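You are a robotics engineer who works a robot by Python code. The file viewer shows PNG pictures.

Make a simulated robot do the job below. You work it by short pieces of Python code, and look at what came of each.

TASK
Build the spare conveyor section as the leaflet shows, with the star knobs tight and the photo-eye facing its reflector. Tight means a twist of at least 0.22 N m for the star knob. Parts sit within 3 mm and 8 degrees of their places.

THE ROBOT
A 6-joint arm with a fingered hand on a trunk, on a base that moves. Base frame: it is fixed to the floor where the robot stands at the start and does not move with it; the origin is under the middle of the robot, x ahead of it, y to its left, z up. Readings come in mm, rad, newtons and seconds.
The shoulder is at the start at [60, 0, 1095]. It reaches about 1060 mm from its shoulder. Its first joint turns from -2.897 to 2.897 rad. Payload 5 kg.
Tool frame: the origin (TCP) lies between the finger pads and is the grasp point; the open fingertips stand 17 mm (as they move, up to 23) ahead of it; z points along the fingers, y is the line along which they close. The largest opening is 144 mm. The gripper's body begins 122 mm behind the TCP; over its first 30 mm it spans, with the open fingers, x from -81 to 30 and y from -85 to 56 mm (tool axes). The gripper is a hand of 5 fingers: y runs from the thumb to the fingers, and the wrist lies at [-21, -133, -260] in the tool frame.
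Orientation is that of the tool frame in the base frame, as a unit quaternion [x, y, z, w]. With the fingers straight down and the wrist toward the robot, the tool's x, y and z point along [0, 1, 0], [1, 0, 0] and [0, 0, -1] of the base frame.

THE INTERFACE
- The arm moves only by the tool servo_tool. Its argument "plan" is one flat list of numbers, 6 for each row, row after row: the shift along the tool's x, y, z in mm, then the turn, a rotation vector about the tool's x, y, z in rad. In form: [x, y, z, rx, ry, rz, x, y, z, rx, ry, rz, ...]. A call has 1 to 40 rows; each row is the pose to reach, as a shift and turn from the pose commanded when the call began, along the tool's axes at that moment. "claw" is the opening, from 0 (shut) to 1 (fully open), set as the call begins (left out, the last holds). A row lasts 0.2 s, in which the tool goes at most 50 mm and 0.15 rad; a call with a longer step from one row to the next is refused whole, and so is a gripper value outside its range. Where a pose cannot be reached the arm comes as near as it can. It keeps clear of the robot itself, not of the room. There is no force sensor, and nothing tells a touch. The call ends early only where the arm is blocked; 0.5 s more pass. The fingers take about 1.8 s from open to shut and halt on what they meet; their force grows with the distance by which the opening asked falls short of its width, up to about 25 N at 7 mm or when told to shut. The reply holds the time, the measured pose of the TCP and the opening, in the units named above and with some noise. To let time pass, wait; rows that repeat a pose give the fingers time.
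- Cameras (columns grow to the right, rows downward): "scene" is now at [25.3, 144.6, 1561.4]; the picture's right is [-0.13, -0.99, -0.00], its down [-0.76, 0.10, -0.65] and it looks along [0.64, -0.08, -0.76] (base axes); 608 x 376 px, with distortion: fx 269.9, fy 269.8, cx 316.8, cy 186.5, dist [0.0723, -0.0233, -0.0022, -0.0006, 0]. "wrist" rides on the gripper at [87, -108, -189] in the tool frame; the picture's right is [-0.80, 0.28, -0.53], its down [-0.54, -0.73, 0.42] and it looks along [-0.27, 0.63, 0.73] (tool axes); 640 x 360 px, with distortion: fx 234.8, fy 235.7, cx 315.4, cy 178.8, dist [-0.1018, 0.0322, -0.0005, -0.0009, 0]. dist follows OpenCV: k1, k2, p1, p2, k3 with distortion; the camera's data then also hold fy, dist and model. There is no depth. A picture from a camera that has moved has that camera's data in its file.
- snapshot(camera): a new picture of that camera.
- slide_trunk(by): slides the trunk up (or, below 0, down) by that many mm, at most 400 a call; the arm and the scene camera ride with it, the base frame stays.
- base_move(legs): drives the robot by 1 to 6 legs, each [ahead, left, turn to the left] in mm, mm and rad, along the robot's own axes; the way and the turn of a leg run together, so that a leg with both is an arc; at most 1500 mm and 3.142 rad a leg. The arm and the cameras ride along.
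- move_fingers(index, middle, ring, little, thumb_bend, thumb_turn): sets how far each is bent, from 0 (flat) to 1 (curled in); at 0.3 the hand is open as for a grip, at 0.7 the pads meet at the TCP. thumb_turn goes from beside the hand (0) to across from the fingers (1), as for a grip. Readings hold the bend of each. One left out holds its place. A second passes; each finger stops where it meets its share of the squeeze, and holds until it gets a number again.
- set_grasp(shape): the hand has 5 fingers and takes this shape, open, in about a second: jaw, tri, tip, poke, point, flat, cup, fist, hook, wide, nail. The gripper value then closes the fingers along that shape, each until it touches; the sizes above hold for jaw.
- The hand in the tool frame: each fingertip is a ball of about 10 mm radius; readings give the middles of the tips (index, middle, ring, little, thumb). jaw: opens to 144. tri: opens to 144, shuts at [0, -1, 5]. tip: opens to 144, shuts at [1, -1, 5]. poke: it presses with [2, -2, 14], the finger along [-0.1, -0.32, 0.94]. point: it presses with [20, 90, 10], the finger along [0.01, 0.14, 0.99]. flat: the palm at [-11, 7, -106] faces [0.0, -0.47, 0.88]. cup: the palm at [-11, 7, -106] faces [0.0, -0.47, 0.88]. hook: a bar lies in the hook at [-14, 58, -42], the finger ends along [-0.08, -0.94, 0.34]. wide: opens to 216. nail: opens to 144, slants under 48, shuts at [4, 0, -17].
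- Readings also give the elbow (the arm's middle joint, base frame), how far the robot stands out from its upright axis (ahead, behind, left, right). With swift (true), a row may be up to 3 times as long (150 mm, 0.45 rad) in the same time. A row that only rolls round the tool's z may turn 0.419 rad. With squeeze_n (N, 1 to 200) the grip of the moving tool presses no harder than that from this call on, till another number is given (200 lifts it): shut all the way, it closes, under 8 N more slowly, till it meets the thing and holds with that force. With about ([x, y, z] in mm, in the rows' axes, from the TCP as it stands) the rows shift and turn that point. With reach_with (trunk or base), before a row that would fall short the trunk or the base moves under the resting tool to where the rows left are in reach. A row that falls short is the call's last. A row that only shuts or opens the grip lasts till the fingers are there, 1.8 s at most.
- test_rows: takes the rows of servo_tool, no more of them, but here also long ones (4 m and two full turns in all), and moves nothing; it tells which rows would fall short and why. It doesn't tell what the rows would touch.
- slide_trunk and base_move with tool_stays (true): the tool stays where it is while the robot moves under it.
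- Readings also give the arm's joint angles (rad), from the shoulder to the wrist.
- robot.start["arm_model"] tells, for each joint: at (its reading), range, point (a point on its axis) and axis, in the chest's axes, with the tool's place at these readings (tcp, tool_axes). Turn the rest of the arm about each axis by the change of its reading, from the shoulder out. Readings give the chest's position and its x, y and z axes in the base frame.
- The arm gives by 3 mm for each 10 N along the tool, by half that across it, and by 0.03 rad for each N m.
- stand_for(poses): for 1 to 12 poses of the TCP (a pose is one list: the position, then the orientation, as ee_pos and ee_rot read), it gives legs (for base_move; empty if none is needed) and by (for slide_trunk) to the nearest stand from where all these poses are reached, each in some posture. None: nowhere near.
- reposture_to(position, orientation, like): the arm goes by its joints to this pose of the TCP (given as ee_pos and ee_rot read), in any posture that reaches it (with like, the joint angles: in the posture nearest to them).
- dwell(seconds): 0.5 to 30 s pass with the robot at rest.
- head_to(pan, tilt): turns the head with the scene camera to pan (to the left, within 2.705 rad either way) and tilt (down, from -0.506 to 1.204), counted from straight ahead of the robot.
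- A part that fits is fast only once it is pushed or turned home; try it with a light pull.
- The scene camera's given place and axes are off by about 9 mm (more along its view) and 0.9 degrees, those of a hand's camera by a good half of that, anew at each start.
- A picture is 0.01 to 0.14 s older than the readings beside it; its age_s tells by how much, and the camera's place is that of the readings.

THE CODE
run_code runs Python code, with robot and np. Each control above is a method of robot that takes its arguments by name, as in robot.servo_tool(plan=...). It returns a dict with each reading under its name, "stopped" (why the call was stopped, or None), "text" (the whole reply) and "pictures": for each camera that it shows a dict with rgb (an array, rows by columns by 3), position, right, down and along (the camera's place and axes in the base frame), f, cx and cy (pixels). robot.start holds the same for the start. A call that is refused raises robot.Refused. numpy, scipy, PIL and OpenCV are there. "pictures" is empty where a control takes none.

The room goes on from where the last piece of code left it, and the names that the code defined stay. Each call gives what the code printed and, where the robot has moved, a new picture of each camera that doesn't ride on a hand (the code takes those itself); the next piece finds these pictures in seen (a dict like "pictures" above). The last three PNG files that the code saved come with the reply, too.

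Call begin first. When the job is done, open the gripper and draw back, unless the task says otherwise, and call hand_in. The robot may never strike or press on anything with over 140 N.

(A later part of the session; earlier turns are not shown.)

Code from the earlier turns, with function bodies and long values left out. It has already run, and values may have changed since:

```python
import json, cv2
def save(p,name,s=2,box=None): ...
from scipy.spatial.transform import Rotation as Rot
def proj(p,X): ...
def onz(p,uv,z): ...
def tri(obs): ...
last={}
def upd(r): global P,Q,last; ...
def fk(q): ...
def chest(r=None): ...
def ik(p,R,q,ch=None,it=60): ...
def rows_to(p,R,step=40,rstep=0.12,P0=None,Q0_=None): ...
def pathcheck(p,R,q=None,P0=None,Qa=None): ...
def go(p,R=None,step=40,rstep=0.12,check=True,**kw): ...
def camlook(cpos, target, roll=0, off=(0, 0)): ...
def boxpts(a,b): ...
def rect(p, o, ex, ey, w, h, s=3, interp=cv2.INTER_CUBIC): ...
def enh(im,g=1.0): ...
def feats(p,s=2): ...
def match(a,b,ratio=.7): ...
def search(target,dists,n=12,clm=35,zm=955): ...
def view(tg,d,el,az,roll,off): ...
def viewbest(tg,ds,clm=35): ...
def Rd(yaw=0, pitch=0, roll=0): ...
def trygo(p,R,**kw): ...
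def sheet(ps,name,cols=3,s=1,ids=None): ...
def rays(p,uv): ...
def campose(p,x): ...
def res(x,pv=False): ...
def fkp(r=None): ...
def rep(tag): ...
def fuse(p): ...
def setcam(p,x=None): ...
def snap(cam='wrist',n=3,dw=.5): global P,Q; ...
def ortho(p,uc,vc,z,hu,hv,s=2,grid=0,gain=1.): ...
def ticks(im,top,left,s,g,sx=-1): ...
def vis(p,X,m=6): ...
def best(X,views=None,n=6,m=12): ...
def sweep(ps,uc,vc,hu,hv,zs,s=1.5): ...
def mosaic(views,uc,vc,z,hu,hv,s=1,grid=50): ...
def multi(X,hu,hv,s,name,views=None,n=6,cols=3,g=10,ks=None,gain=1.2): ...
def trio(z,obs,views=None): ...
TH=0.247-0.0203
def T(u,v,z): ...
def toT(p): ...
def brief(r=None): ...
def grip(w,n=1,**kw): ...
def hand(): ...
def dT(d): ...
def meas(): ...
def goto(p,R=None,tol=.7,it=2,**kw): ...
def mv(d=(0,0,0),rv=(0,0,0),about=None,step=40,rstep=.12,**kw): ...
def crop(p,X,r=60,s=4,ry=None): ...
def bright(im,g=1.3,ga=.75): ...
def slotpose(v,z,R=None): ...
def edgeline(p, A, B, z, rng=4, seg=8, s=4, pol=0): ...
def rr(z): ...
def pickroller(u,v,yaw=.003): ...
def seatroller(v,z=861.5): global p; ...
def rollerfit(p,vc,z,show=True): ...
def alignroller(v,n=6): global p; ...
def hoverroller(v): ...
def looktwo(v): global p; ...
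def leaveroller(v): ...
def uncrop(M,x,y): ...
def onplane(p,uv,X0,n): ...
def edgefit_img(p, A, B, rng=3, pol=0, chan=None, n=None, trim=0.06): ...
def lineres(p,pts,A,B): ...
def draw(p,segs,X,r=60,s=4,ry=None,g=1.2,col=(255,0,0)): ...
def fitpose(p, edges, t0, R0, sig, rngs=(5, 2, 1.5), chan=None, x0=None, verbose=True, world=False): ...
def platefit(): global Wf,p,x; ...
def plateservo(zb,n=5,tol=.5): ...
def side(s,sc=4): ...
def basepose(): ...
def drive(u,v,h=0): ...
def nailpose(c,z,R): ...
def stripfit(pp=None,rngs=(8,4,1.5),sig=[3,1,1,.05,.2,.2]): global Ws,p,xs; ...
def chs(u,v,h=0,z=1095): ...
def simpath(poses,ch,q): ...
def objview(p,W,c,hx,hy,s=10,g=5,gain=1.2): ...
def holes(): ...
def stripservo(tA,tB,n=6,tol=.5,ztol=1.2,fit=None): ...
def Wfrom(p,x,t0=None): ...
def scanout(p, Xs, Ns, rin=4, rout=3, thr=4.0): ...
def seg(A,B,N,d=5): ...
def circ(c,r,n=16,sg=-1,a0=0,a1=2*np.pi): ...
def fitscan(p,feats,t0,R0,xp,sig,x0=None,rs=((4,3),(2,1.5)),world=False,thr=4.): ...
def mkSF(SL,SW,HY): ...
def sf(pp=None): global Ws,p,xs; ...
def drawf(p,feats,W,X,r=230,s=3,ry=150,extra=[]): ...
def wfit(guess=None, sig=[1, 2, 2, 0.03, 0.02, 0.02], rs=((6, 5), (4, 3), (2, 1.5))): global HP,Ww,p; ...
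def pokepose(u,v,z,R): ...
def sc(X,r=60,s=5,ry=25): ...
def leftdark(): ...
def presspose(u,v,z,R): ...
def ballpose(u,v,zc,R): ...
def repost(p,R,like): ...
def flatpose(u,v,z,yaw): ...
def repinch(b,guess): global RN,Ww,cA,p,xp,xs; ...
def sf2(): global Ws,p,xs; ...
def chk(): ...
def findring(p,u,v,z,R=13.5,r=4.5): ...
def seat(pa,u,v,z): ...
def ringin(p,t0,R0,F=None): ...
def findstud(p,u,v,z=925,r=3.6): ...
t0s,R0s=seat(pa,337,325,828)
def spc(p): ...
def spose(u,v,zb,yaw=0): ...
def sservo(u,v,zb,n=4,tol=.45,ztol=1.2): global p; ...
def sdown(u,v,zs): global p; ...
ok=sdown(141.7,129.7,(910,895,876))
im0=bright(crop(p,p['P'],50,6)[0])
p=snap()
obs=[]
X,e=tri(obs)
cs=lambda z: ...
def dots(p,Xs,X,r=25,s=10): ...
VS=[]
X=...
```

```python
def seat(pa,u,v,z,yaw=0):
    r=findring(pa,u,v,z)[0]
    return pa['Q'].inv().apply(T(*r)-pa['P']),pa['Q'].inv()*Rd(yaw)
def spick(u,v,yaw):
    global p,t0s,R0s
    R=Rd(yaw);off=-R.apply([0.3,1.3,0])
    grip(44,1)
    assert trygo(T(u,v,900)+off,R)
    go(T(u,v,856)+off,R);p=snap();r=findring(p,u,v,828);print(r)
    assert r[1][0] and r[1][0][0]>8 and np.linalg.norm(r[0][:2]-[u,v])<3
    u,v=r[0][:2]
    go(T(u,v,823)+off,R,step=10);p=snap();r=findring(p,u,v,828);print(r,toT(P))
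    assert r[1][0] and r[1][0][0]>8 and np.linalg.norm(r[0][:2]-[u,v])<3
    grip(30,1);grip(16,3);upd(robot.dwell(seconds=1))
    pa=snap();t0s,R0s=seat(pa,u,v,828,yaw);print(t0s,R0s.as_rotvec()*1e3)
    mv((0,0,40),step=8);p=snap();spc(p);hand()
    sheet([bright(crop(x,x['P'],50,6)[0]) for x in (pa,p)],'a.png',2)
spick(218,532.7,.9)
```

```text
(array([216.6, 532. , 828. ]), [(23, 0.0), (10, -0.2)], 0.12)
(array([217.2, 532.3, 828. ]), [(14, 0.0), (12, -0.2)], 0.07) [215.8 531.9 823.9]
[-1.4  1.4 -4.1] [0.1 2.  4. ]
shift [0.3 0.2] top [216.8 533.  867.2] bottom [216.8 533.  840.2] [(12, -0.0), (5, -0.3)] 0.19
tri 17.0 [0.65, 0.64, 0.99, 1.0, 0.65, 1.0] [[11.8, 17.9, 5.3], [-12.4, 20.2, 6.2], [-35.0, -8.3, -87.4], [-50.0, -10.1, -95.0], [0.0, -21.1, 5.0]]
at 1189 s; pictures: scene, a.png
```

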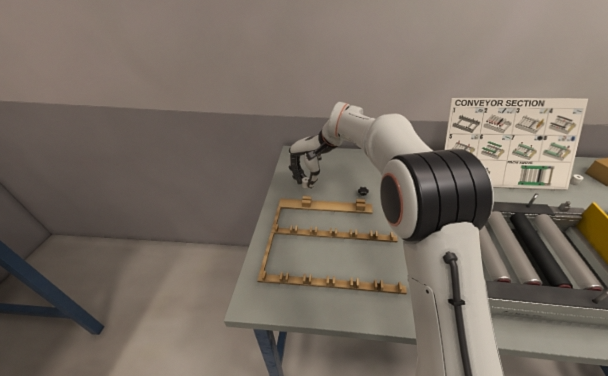

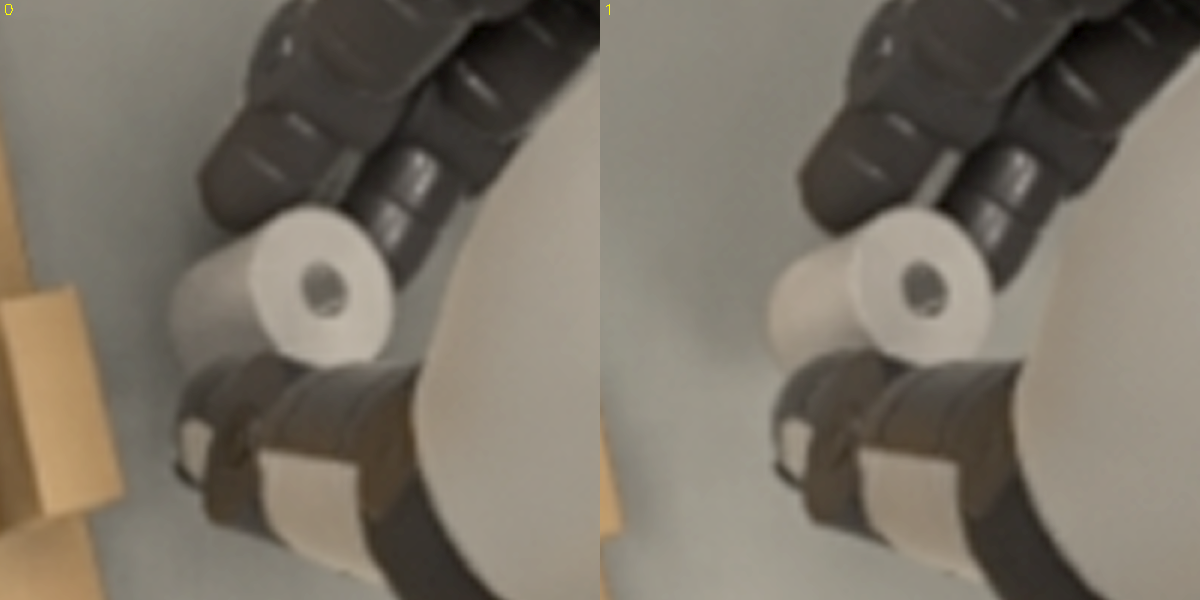

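```python
grip(12,3);p=snap();spc(p);hand()
go(T(217,533,1010),Rd(.9))
go(T(200,300,1010),Rd(0))
drive(-860,150,0)
go(*spose(-141.8,129.7,965))
go(*spose(-141.8,129.7,940),step=10)
sservo(-141.8,129.7,929)
im0=bright(crop(p,p['P'],50,6)[0])
b0,x0=spc(p)
mv((0,0,-9),step=1.5)
p=snap();spc(p);hand()
sheet([im0,bright(crop(p,p['P'],50,6)[0])],'a.png',2)
```

```text
shift [-0.   1.2] top [217.5 533.7 867. ] bottom [217.5 533.7 840. ] [(10, 0.0), (3, -0.0)] 0.18
tri 17.3 [0.66, 0.65, 1.0, 1.0, 0.65, 1.0] [[11.6, 16.9, 5.8], [-12.7, 20.2, 4.9], [-34.3, -6.8, -92.9], [-53.1, -8.3, -100.6], [0.3, -18.6, 4.0]]
base [-853.738, 151.667, 0.001] None
shift [-0.4  1.3] top [-142.   128.3  967.8] bottom [-142.1  128.2  940.8] [(20, -0.1), (8, 0.0)] 0.18
shift [0.  1.3] top [-143.1  129.8  956.8] bottom [-143.2  129.7  929.8] [(14, -0.0), (9, -0.0)] 0.11
shift [-0.   1.3] top [-142.1  129.8  955.9] bottom [-142.2  129.8  928.9] [(15, -0.0), (8, 0.0)] 0.11
shift [-0.   1.3] top [-142.1  129.8  955.9] bottom [-142.2  129.8  928.9] [(15, -0.0), (8, 0.0)] 0.11
shift [0.1 1.3] top [-141.8  130.4  946. ] bottom [-141.8  130.4  919. ] [(14, 0.0), (12, 0.0)] 0.13
tri 17.1 [0.66, 0.65, 1.0, 1.0, 0.65, 1.0] [[12.0, 17.9, 5.9], [-12.3, 18.7, 4.9], [-35.7, -5.9, -92.9], [-53.1, -8.3, -100.6], [0.8, -19.2, 4.3]]
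at 1203 s; pictures: scene, a.png
```

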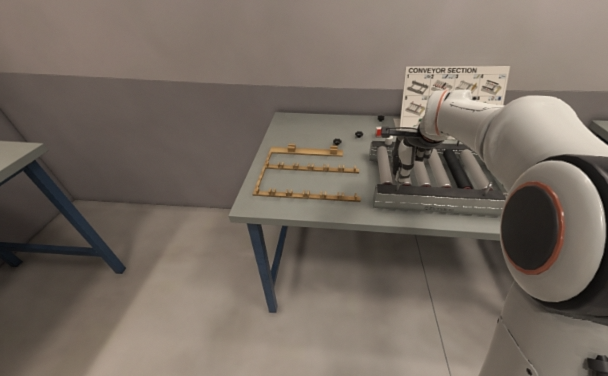

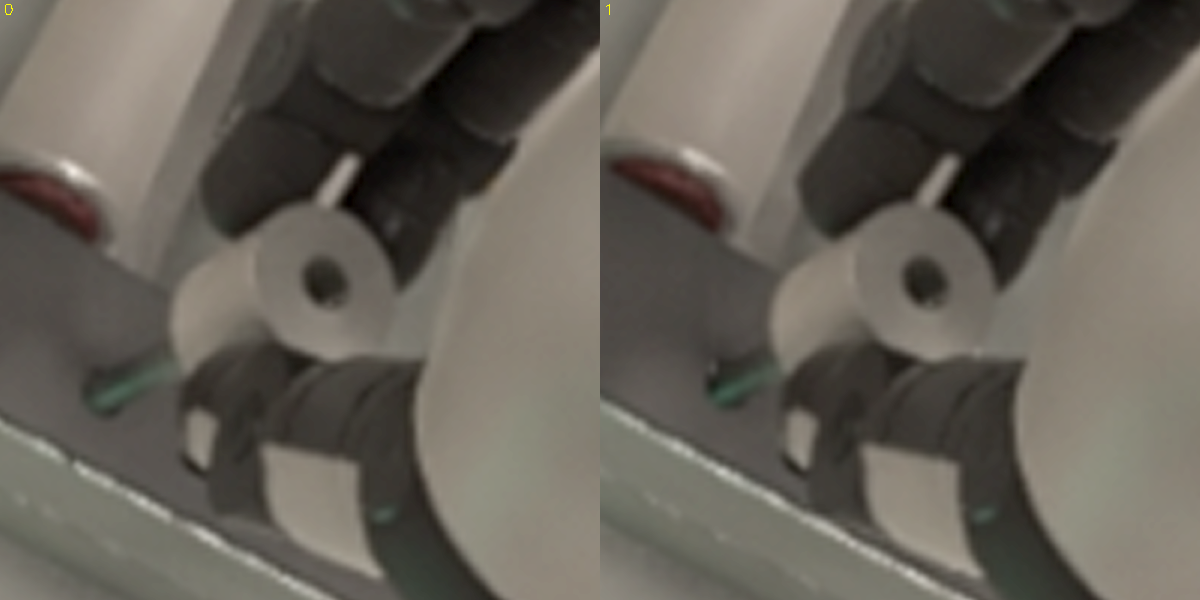

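```python
ok=sdown(-141.8,129.7,(908,894,879))
im0=bright(crop(p,p['P'],50,6)[0])
if ok:
    grip(42,3);mv((0,0,75),step=15)
p=snap();print(findring(p,-141.8,129.7,900.5))
sheet([im0,bright(crop(p,T(-141.8,129.7,890),50,6)[0])],'a.png',2)
if ok:
    go(T(-142,130,1020),Rd(0));drive(-853,-270,0);drive(-530,-270,0)
    upd(robot.head_to(pan=-.1,tilt=.7))
    VS=[]
    for X,y in [((200,-420,980),0),((280,-500,980),0)]:
        if trygo(T(*X),Rd(y)): VS.append(snap())
    sheet([ortho(v,300,-450,828,150,190,2,20,1.1) for v in VS],'b.png',2);sheet(VS,'c.png',2)
```

```text
shift [0.1 1.3] top [-141.8  130.4  946. ] bottom [-141.8  130.4  919. ] [(14, 0.0), (12, 0.0)] 0.13
shift [-0.3  1. ] top [-140.7  129.8  935.6] bottom [-140.7  129.8  908.6] [(18, -0.0), (8, 0.1)] 0.14
shift [-0.1  1.1] top [-142.2  130.1  920.2] bottom [-142.2  130.1  893.2] [(17, -0.1), (5, 0.3)] 0.2
shift [-0.1  1.5] top [-142.   130.4  906.6] bottom [-142.1  130.4  879.6] [(10, 0.0), (6, 0.1)] 0.13
(array([-142.7,  129.7,  900.5]), [(17, -0.1), (2, -0.6)], 0.11)
base [-851.381, -266.564, 0.008] None
base [-530.229, -269.523, 0.008] None
at 1224 s; pictures: scene, a.png, b.png, c.png
```

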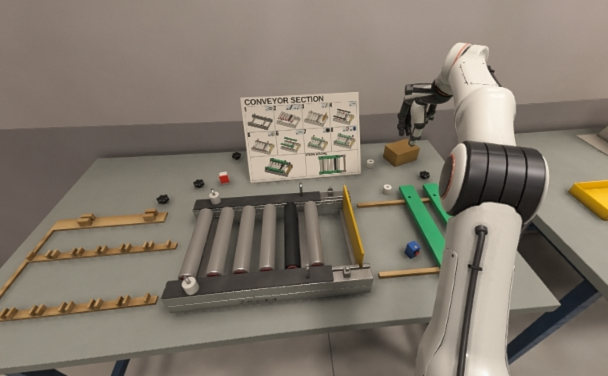

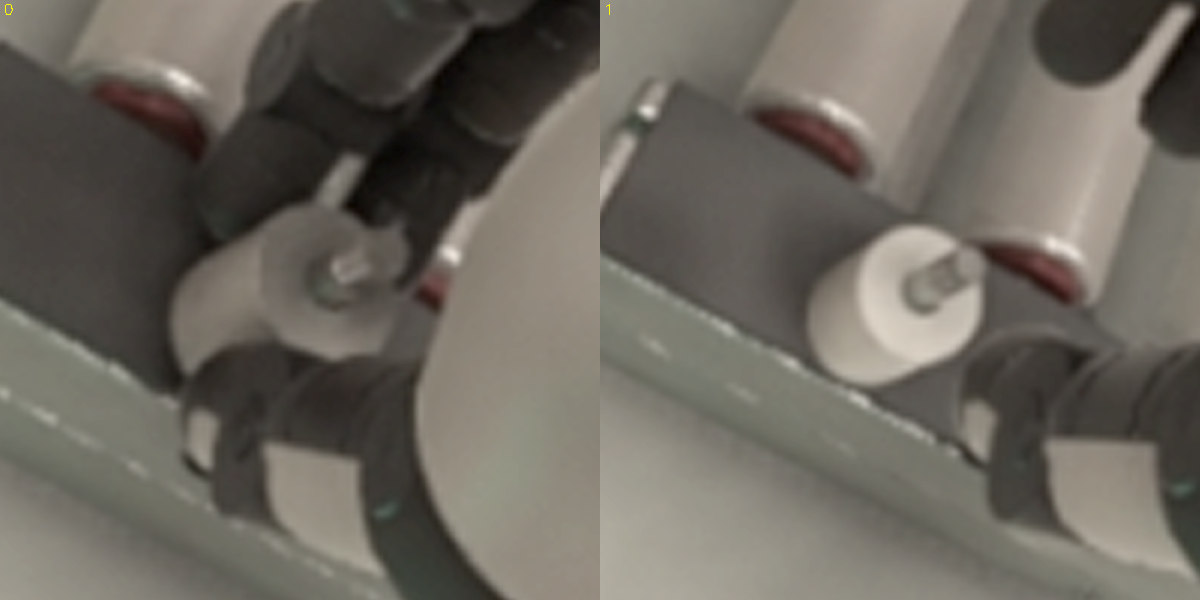

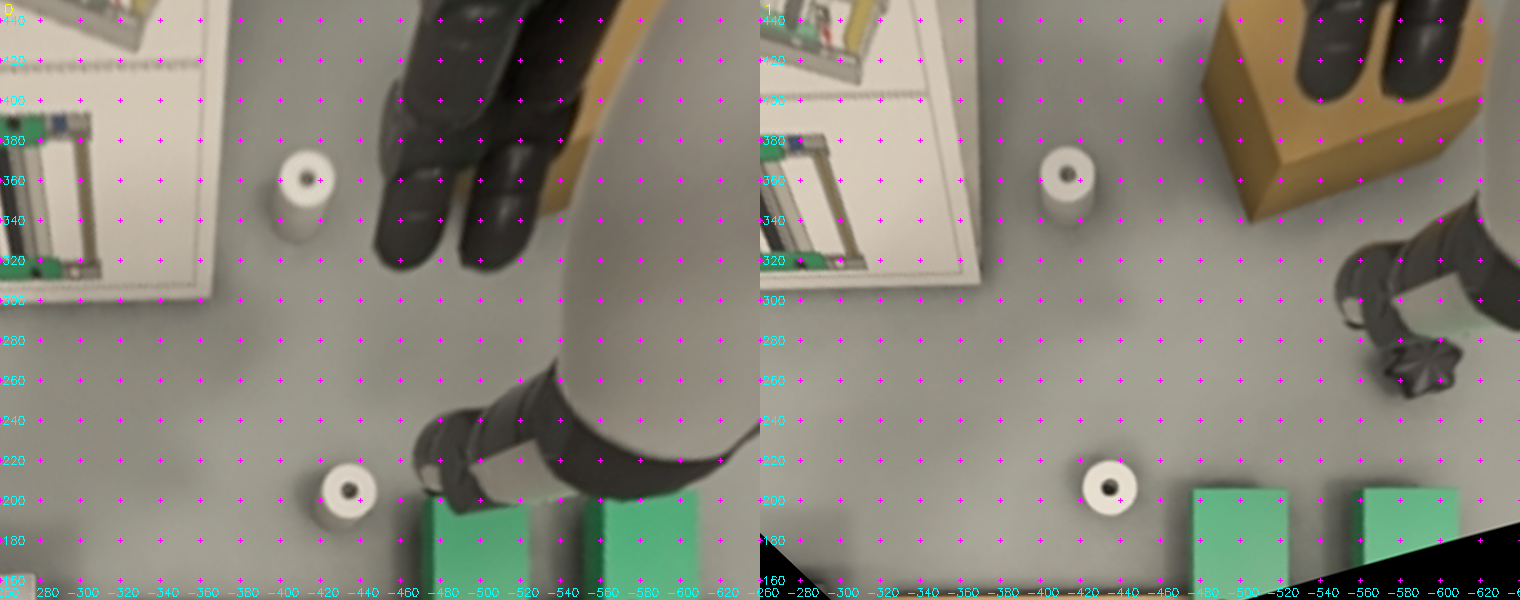

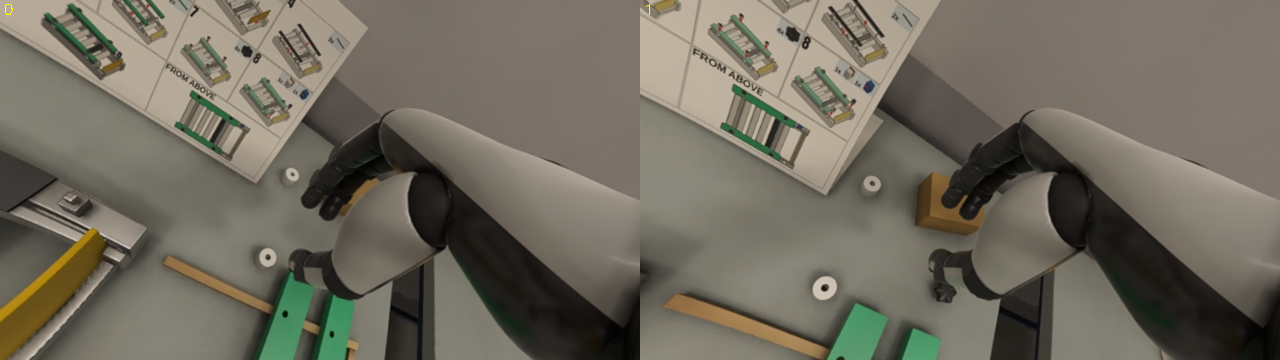

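```python
spick(206,-434.5,0)
def sthread(u,v,yaw=0):
    global p
    go(*spose(u,v,965,yaw))
    go(*spose(u,v,940,yaw),step=10)
    sservo(u,v,929)
    im0=bright(crop(p,p['P'],50,6)[0])
    b0,x0=spc(p)
    mv((0,0,-9),step=1.5)
    p=snap();b,x=spc(p)
    sheet([im0,bright(crop(p,p['P'],50,6)[0])],'b.png',2)
    return np.linalg.norm(x[:2]-x0[:2])<1 and b[2]<922
go(T(206,-434.5,1010),Rd(0))
print(sthread(141.4,-130.1))
```

```text
(array([ 205.2, -434.3,  828. ]), [(19, 0.1), (12, -0.3)], 0.13)
(array([ 205.5, -434.9,  828. ]), [(23, -0.0), (12, -0.2)], 0.11) [ 204.4 -434.9  825.8]
[-0.8  2.8 -2.2] [-2.5 -1.4  3. ]
shift [0.1 0.1] top [ 207.3 -435.2  867.6] bottom [ 207.3 -435.2  840.6] [(10, -0.2), (5, 0.1)] 0.15
tri 19.6 [0.65, 0.65, 1.0, 1.0, 0.64, 1.0] [[13.5, 18.6, 5.2], [-12.0, 19.7, 5.1], [-34.4, -5.8, -93.3], [-51.5, -7.7, -100.1], [0.5, -18.7, 3.7]]
shift [ 0.1 -0.2] top [ 140.7 -131.3  968.1] bottom [ 140.8 -131.4  941.1] [(17, -0.2), (5, -0.0)] 0.19
shift [ 0.1 -0.2] top [ 143.3 -131.4  956.3] bottom [ 143.3 -131.5  929.3] [(16, -0.3), (5, -0.0)] 0.21
shift [ 0.1 -0.2] top [ 141.1 -129.6  955.9] bottom [ 141.2 -129.7  928.9] [(17, -0.3), (5, -0.0)] 0.19
shift [ 0.1 -0.2] top [ 141.1 -129.6  955.8] bottom [ 141.1 -129.6  928.8] [(17, -0.3), (5, -0.0)] 0.19
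shift [ 0.1 -0.2] top [ 140.8 -130.8  956.9] bottom [ 140.8 -130.9  929.9] [(16, -0.3), (5, 0.0)] 0.19
shift [ 0.1 -0.2] top [ 140.8 -130.8  956.9] bottom [ 140.8 -130.9  929.9] [(16, -0.3), (5, 0.0)] 0.19
shift [ 0.1 -0.2] top [ 141.3 -128.9  947.1] bottom [ 141.3 -129.   920.1] [(17, -0.3), (4, 0.0)] 0.28
True
at 1247 s; pictures: scene, a.png, b.png
```

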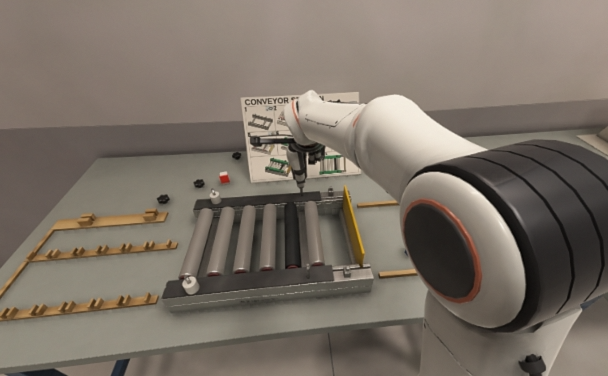

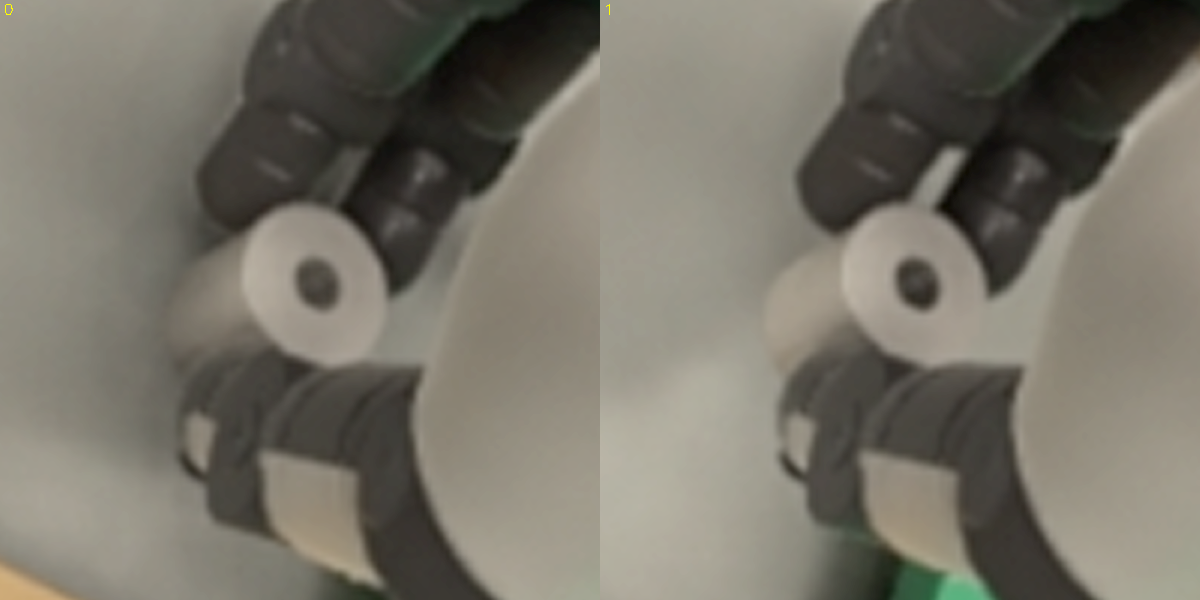

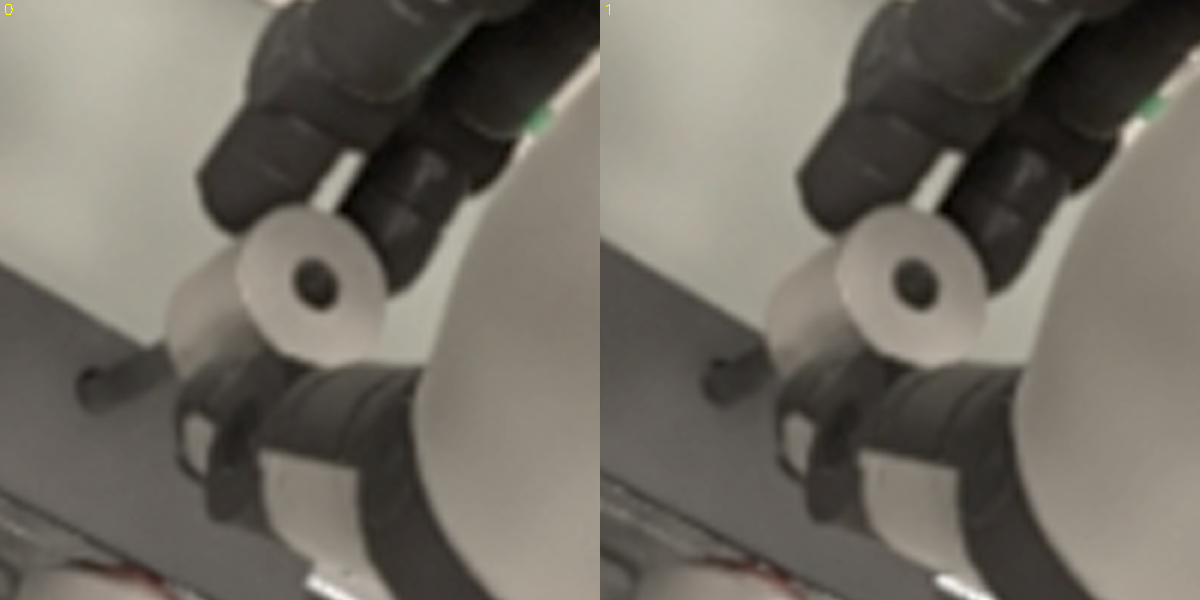

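```python
def sfinish(u,v):
    global p
    ok=sdown(u,v,(908,894,879))
    im0=bright(crop(p,p['P'],50,6)[0])
    if ok:
        grip(42,3);mv((0,0,75),step=15)
    p=snap();print(findring(p,u,v,900.5))
    sheet([im0,bright(crop(p,T(u,v,890),50,6)[0])],'a.png',2);return ok
ok=sfinish(141.4,-130.1)
if ok:
    go(T(141,-130,1010),Rd(0));go(T(250,-420,1010),Rd(-.15))
    print(pathcheck(T(362,-413,823),Rd(-.15)))
    go(T(340,-420,930),Rd(-.15));p=snap();print(findring(p,362,-413,828));save(bright(p['rgb']),'b.png')
```

```text
shift [ 0.1 -0.2] top [ 141.3 -128.9  947.1] bottom [ 141.3 -129.   920.1] [(17, -0.3), (4, 0.0)] 0.28
shift [-0.7  0.2] top [ 142.1 -131.1  934.7] bottom [ 142.1 -131.2  907.7] [(14, -0.1), (7, 0.1)] 0.09
shift [-0.1 -0. ] top [ 141.5 -130.4  921.7] bottom [ 141.5 -130.5  894.7] [(13, -0.1), (4, 0.4)] 0.18
shift [-0.2  0.3] top [ 141.4 -131.1  904.4] bottom [ 141.4 -131.2  877.4] [(16, -0.2), (4, 0.4)] 0.19
(array([ 142. , -131.3,  900.5]), [(21, -0.1), 0], 0.05)
(array([ 0.2,  0.9,  0. ,  0.9, -0.1,  0.8, -0.3]), 0.0, 0.07)
(array([ 362.5, -413.3,  828. ]), [(11, 0.0), (12, -0.3)], 0.15)
at 1263 s; pictures: scene, a.png, b.png
```

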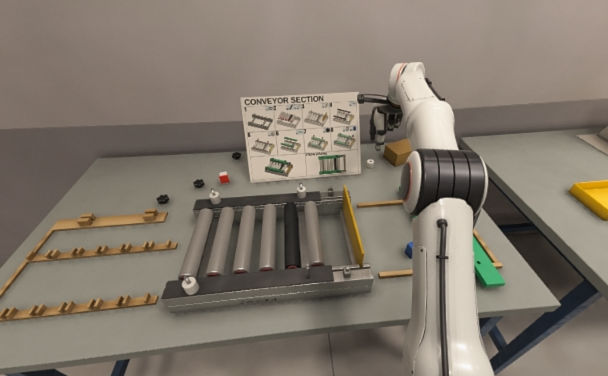

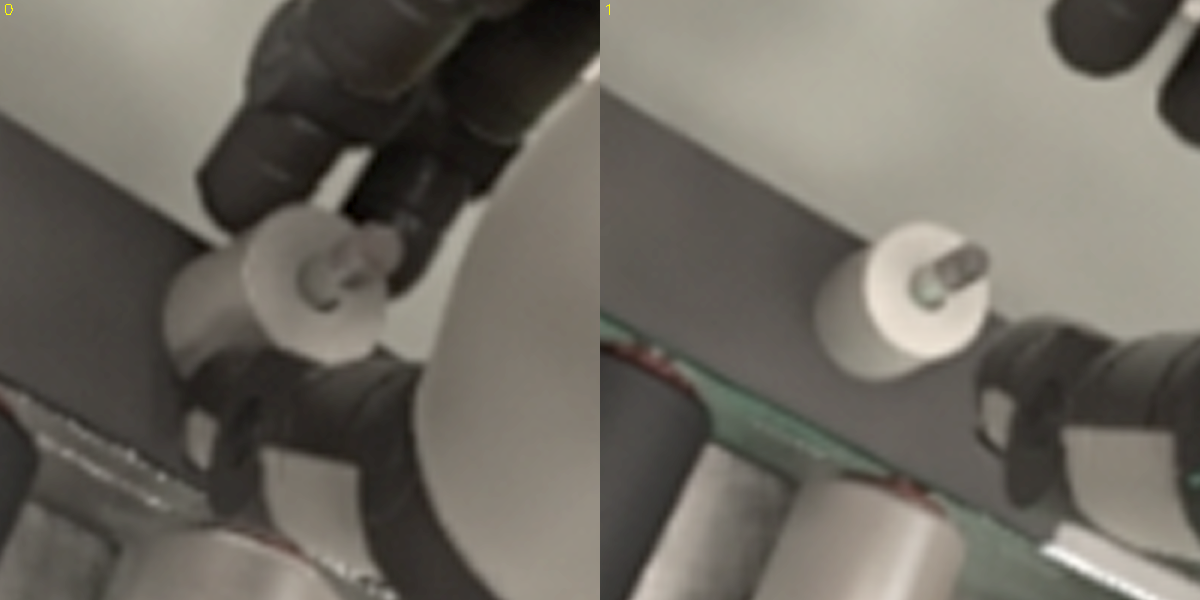

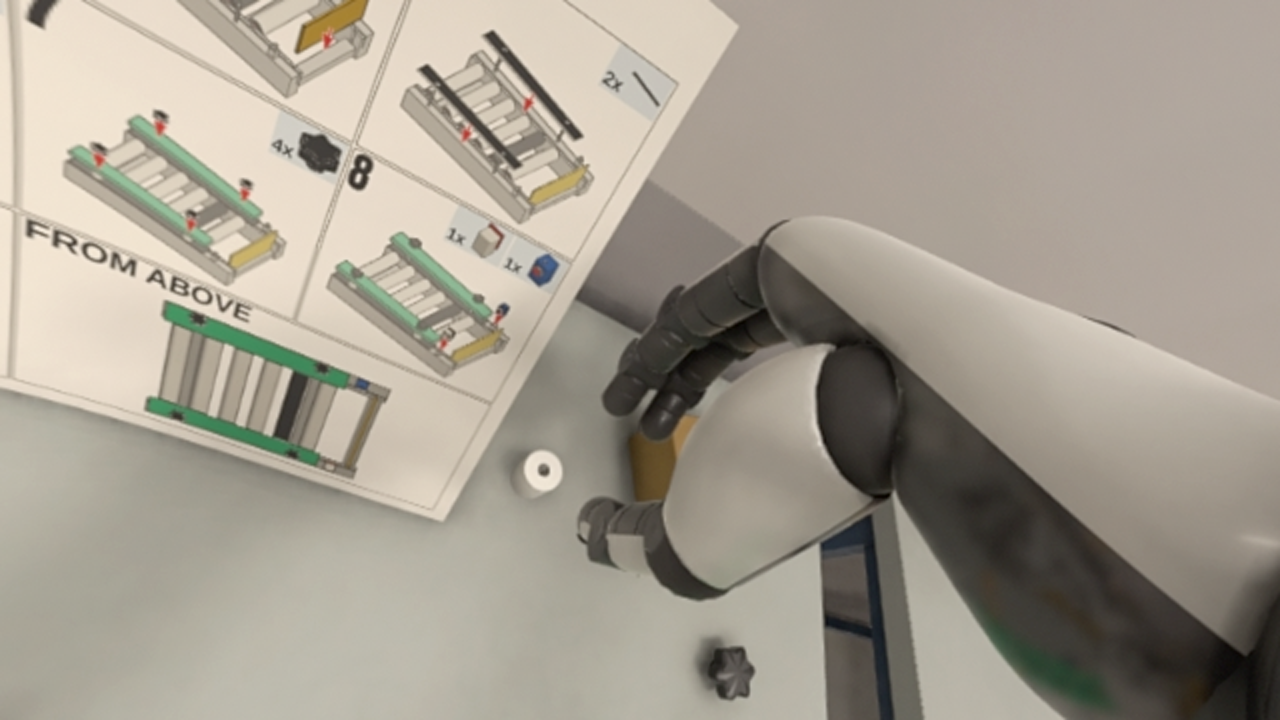

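```python
spick(362.5,-413.3,-.15)
go(T(350,-418,900),Rd(-.15));go(T(260,-420,1010),Rd(0));go(T(200,-290,1010),Rd(0))
drive(-860,-150,0)
print(sthread(-142.2,-130.1))
```

```text
(array([ 361.8, -412.7,  828. ]), [(21, 0.1), (12, -0.2)], 0.14)
(array([ 362. , -413.5,  828. ]), [(23, -0.0), (12, -0.3)], 0.1) [ 359.8 -412.1  825.2]
[-1.4  1.8 -2.8] [ 3.6 -5.2  0.1]
shift [0.  0.1] top [ 360.8 -413.5  867.1] bottom [ 360.9 -413.5  840.1] [(14, -0.1), (7, 0.0)] 0.1
tri 21.4 [0.66, 0.65, 1.0, 1.0, 0.64, 1.0] [[11.8, 18.8, 5.3], [-13.6, 18.0, 5.1], [-35.7, -6.0, -93.6], [-52.7, -7.8, -100.0], [1.2, -19.8, 4.0]]
base [-863.108, -146.558, 0.007] None
shift [ 0.2 -0.7] top [-142.7 -130.5  967.2] bottom [-142.7 -130.5  940.2] [(14, -0.1), (6, -0.1)] 0.12
shift [ 0.4 -0.7] top [-142.1 -129.1  956.8] bottom [-142.1 -129.1  929.8] [(16, -0.2), (5, -0.0)] 0.16
shift [ 0.1 -0.7] top [-142.4 -129.7  956.1] bottom [-142.4 -129.6  929.1] [(13, -0.0), (6, -0.0)] 0.07
shift [ 0.4 -0.9] top [-142.1 -130.5  956.9] bottom [-142.  -130.5  929.9] [(10, -0.0), (7, -0.1)] 0.11
shift [ 0.4 -0.9] top [-142.1 -130.5  956.9] bottom [-142.  -130.5  929.9] [(10, -0.0), (7, -0.1)] 0.11
shift [ 0.4 -0.9] top [-142.9 -130.6  947.3] bottom [-142.9 -130.6  920.3] [(12, 0.1), (7, -0.0)] 0.16
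True
at 1288 s; pictures: scene, a.png, b.png
```

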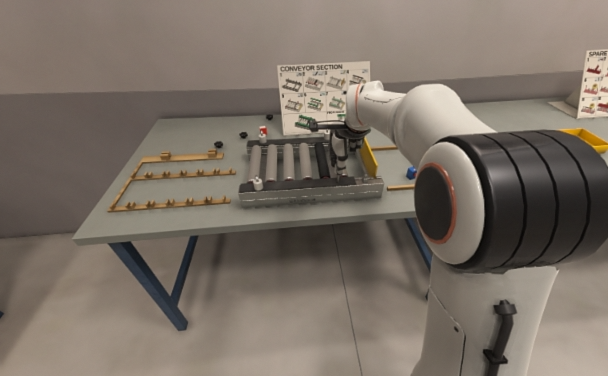

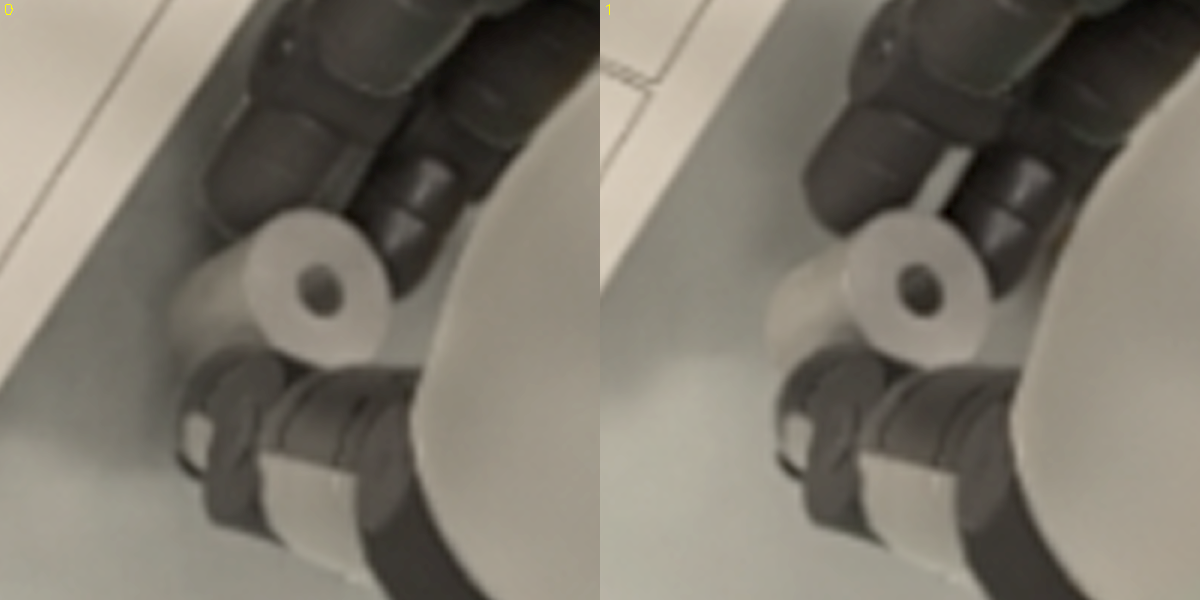

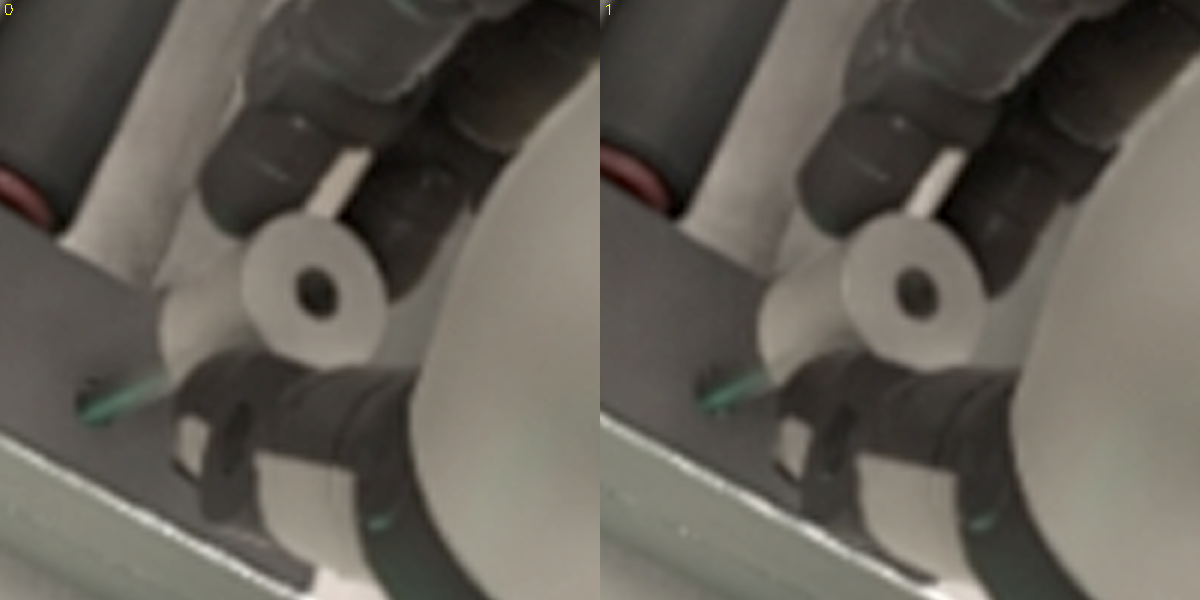

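```python
ok=sfinish(-142.2,-130.1)
if ok:
    go(T(-142,-130,1020),Rd(0))
    drive(-760,-290,0)
    GV=[]
    for X,y in [((-30,-560,980),0),((0,-640,950),0),((120,-600,950),0),((60,-480,960),0),((-100,-620,940),0)]:
        if trygo(T(*X),Rd(y)): GV.append(snap())
    sheet([ortho(v,10,-540,829,220,110,2,20,1.1) for v in GV],'b.png',5)
```

```text
shift [ 0.4 -0.9] top [-142.9 -130.6  947.3] bottom [-142.9 -130.6  920.3] [(12, 0.1), (7, -0.0)] 0.16
shift [ 0.7 -0.8] top [-141.1 -130.2  936.2] bottom [-141.  -130.2  909.2] [(9, -0.1), (9, -0.1)] 0.11
shift [ 1.3 -0.5] top [-142.5 -130.2  921.1] bottom [-142.5 -130.1  894.1] [(14, -0.2), (3, -0.0)] 0.26
shift [ 1.1 -0.5] top [-143.3 -130.   905.1] bottom [-143.3 -130.   878.1] [(13, -0.0), (6, 0.1)] 0.18
(array([-142.8, -130.4,  900.5]), [(11, -0.2), (3, -0.7)], 0.22)
base [-763.324, -289.236, 0.006] None
no path [ 120. -600.  950.] [ 0.5  1.   0.   0.5 -0.   1.2 -0.8] 0.1028 0.41
at 1310 s; pictures: scene, a.png
```

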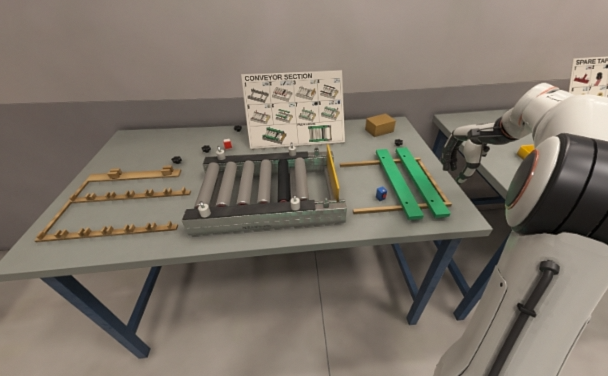

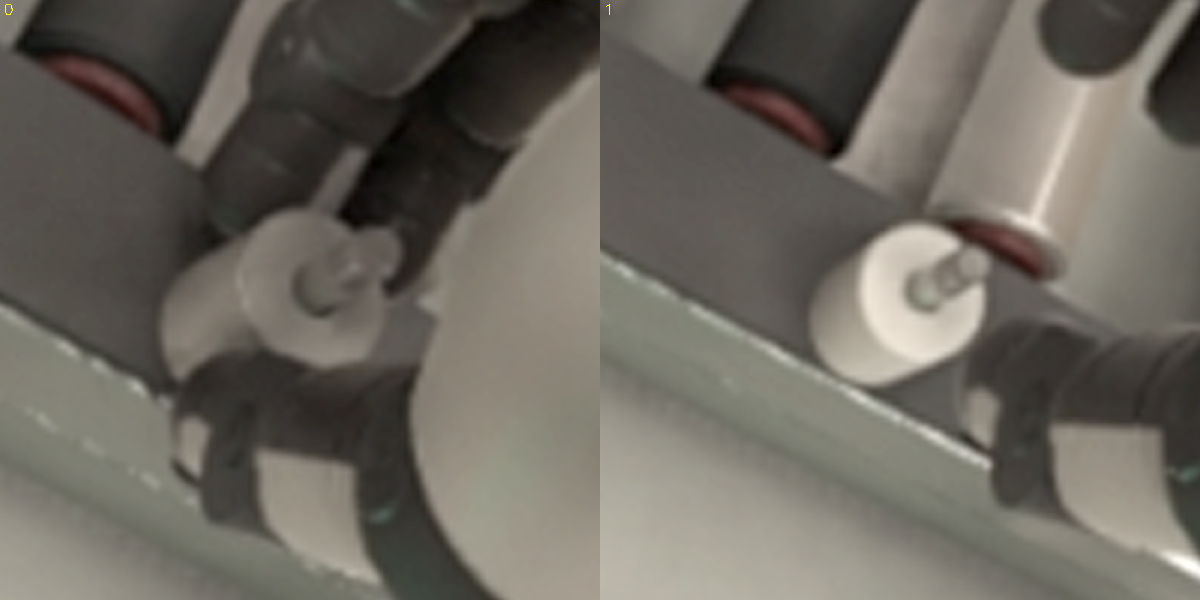

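```python
print(len(GV))
sheet([ortho(v,10,-540,829,220,100,2,20,1.1) for v in GV],'b.png',4)
sheet(GV,'c.png',2)
```

```text
4
at 1310 s; pictures: b.png, c.png
```

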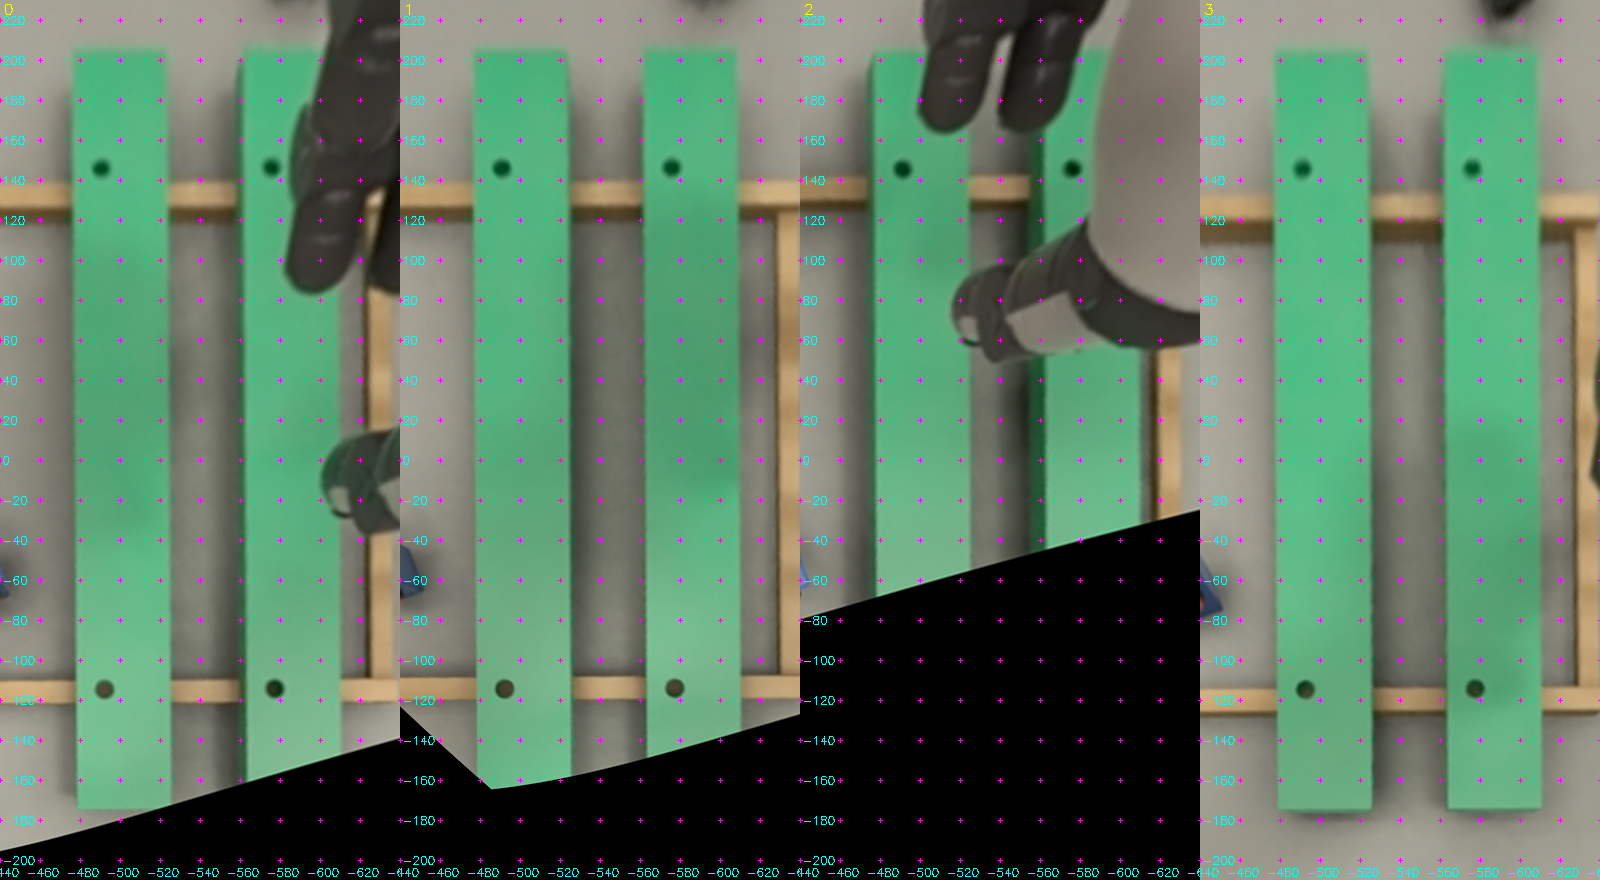

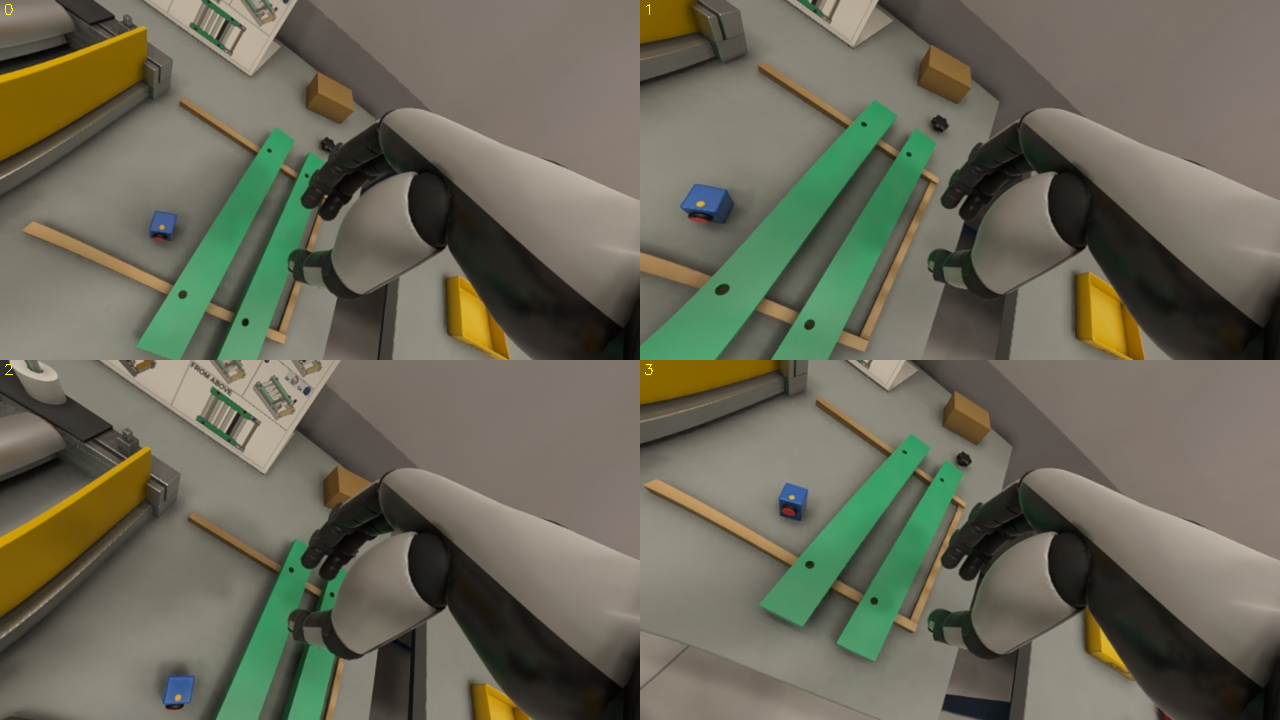

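```python
GW=23.5;GH=9.5
GF=[seg((-184,GW,0),(184,GW,0),(0,1,0),8),seg((-184,-GW,0),(184,-GW,0),(0,-1,0),8),seg((190,-18,0),(190,18,0),(1,0,0)),seg((-190,-18,0),(-190,18,0),(-1,0,0)),circ((130,GH,0),4.7,12),circ((-130,GH,0),4.7,12)]
RT=Rot.from_rotvec([0,0,TH])
for c in [(16,-501.2),(16,-586)]:
  for v_ in GV:
    x,W,info,mad=fitscan(v_,GF,T(*c,829),RT,[0,0,0,0,0,.005],[3,3,2,.005,.003,.02],world=True)
    print(toT(W([0,0,0])),(x[3:]*1e3),toT(W([[130,GH,0],[-130,GH,0]])).ravel(),info,round(mad,2))
q0=last['joint angles']
for b in [(-650,-560),(-700,-500),(-600,-600),(-760,-290),(-650,-290)]:
    for y in (np.pi/2,-np.pi/2):
        q,e=ik(T(16,-500,1000),Rd(0),q0,chs(*b,0,971))
        print(b,round(y,2),simpath([((16,-500,1000),0),((16,-500,1000),y),((16,-500,826),y)],chs(*b,0,971),q))
```

```text
[  15.6 -500.8  828.6] [-0.  -0.8  6.4] [ 145.6 -490.4  828.7 -114.4 -492.1  828.5] [(43, -0.0), (45, -0.0), (7, -0.0), (4, 0.0), (12, -0.4), (12, -0.0)] 0.05
[  15.8 -500.9  829. ] [0.8 0.7 5.2] [ 145.7 -490.8  828.9 -114.3 -492.1  829.1] [(43, -0.0), (44, -0.0), (6, 0.0), 0, (12, -0.3), (12, 0.0)] 0.07
[  15.6 -501.3  828.6] [-0.8  0.7  4.7] [ 145.6 -491.2  828.5 -114.4 -492.4  828.6] [(33, -0.0), (23, -0.0), (5, 0.0), 0, (12, -0.3), 0] 0.05
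[  15.6 -501.3  828.7] [1.  1.  5.5] [ 145.5 -491.   828.6 -114.4 -492.5  828.8] [(41, -0.1), (46, -0.1), (7, 0.0), (7, 0.0), (12, -0.4), (12, -0.1)] 0.11
[  15.9 -585.9  829. ] [-0.6  0.2  5.9] [ 145.8 -575.6  828.9 -114.2 -577.1  829. ] [(44, -0.1), (24, -0.0), (7, 0.0), 0, (8, -0.4), (12, -0.2)] 0.07
[  16.2 -585.9  828.7] [0.7 0.1 6. ] [ 146.1 -575.6  828.7 -113.9 -577.2  828.7] [(43, 0.0), (40, 0.0), (7, 0.0), 0, (12, -0.4), (12, 0.0)] 0.05
[  15.2 -585.9  829.5] [-0.9  0.   3.2] [ 145.2 -576.   829.5 -114.8 -576.9  829.5] [(19, -0.1), (10, -0.0), (3, -0.0), 0, (9, -0.2), 0] 0.1
[  16.1 -586.2  828.5] [-0.6 -0.9  6.1] [ 146.  -575.9  828.7 -114.  -577.5  828.4] [(45, 0.0), (44, 0.0), (6, -0.0), (7, 0.0), (12, -0.3), (12, -0.2)] 0.09
(-650, -560) 1.57 ([0.12, 0.65, 0.0, 1.37, 0.23, 1.53, -2.39], 0.0001, 0.21)
(-650, -560) -1.57 ([-0.32, 0.61, 0.0, 1.44, -1.11, 1.64, 1.61], 0.0001, 0.2)
(-700, -500) 1.57 ([0.19, 0.84, 0.0, 1.05, 0.11, 1.72, -2.44], 0.0001, 0.2)
(-700, -500) -1.57 ([-0.21, 0.7, 0.0, 1.29, -1.13, 1.62, 1.5], 0.0001, 0.2)
(-600, -600) 1.57 ([0.06, 0.51, 0.0, 1.6, 0.31, 1.4, -2.35], 0.0001, 0.21)
(-600, -600) -1.57 ([-0.41, 0.52, 0.0, 1.58, -1.09, 1.65, 1.71], 0.0001, 0.19)
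(-760, -290) 1.57 ([0.47, 1.17, 0.0, 0.03, -0.09, 2.11, -1.86], 'fail at', np.float64(0.84))
(-760, -290) -1.57 ([0.11, 0.87, 0.0, 1.0, -1.12, 1.51, 1.23], 0.0001, 0.19)
(-650, -290) 1.57 ([0.5, 1.11, 0.0, 0.14, -0.87, 2.86, -3.0], 'fail at', np.float64(1.57))
(-650, -290) -1.57 ([0.13, 0.54, 0.0, 1.55, -1.1, 1.28, 1.45], 0.0001, 0.2)
at 1310 s; pictures: none, as the robot has not moved
```

```python
go(T(-100,-400,1020),Rd(0))
upd(robot.head_to(pan=-1.1,tilt=.9));s_=snap('scene',dw=0)
save(ortho(s_,-500,-800,0,500,600,.8,100,1.2),'a.png',1)
```

```text
at 1313 s; pictures: scene, a.png
```

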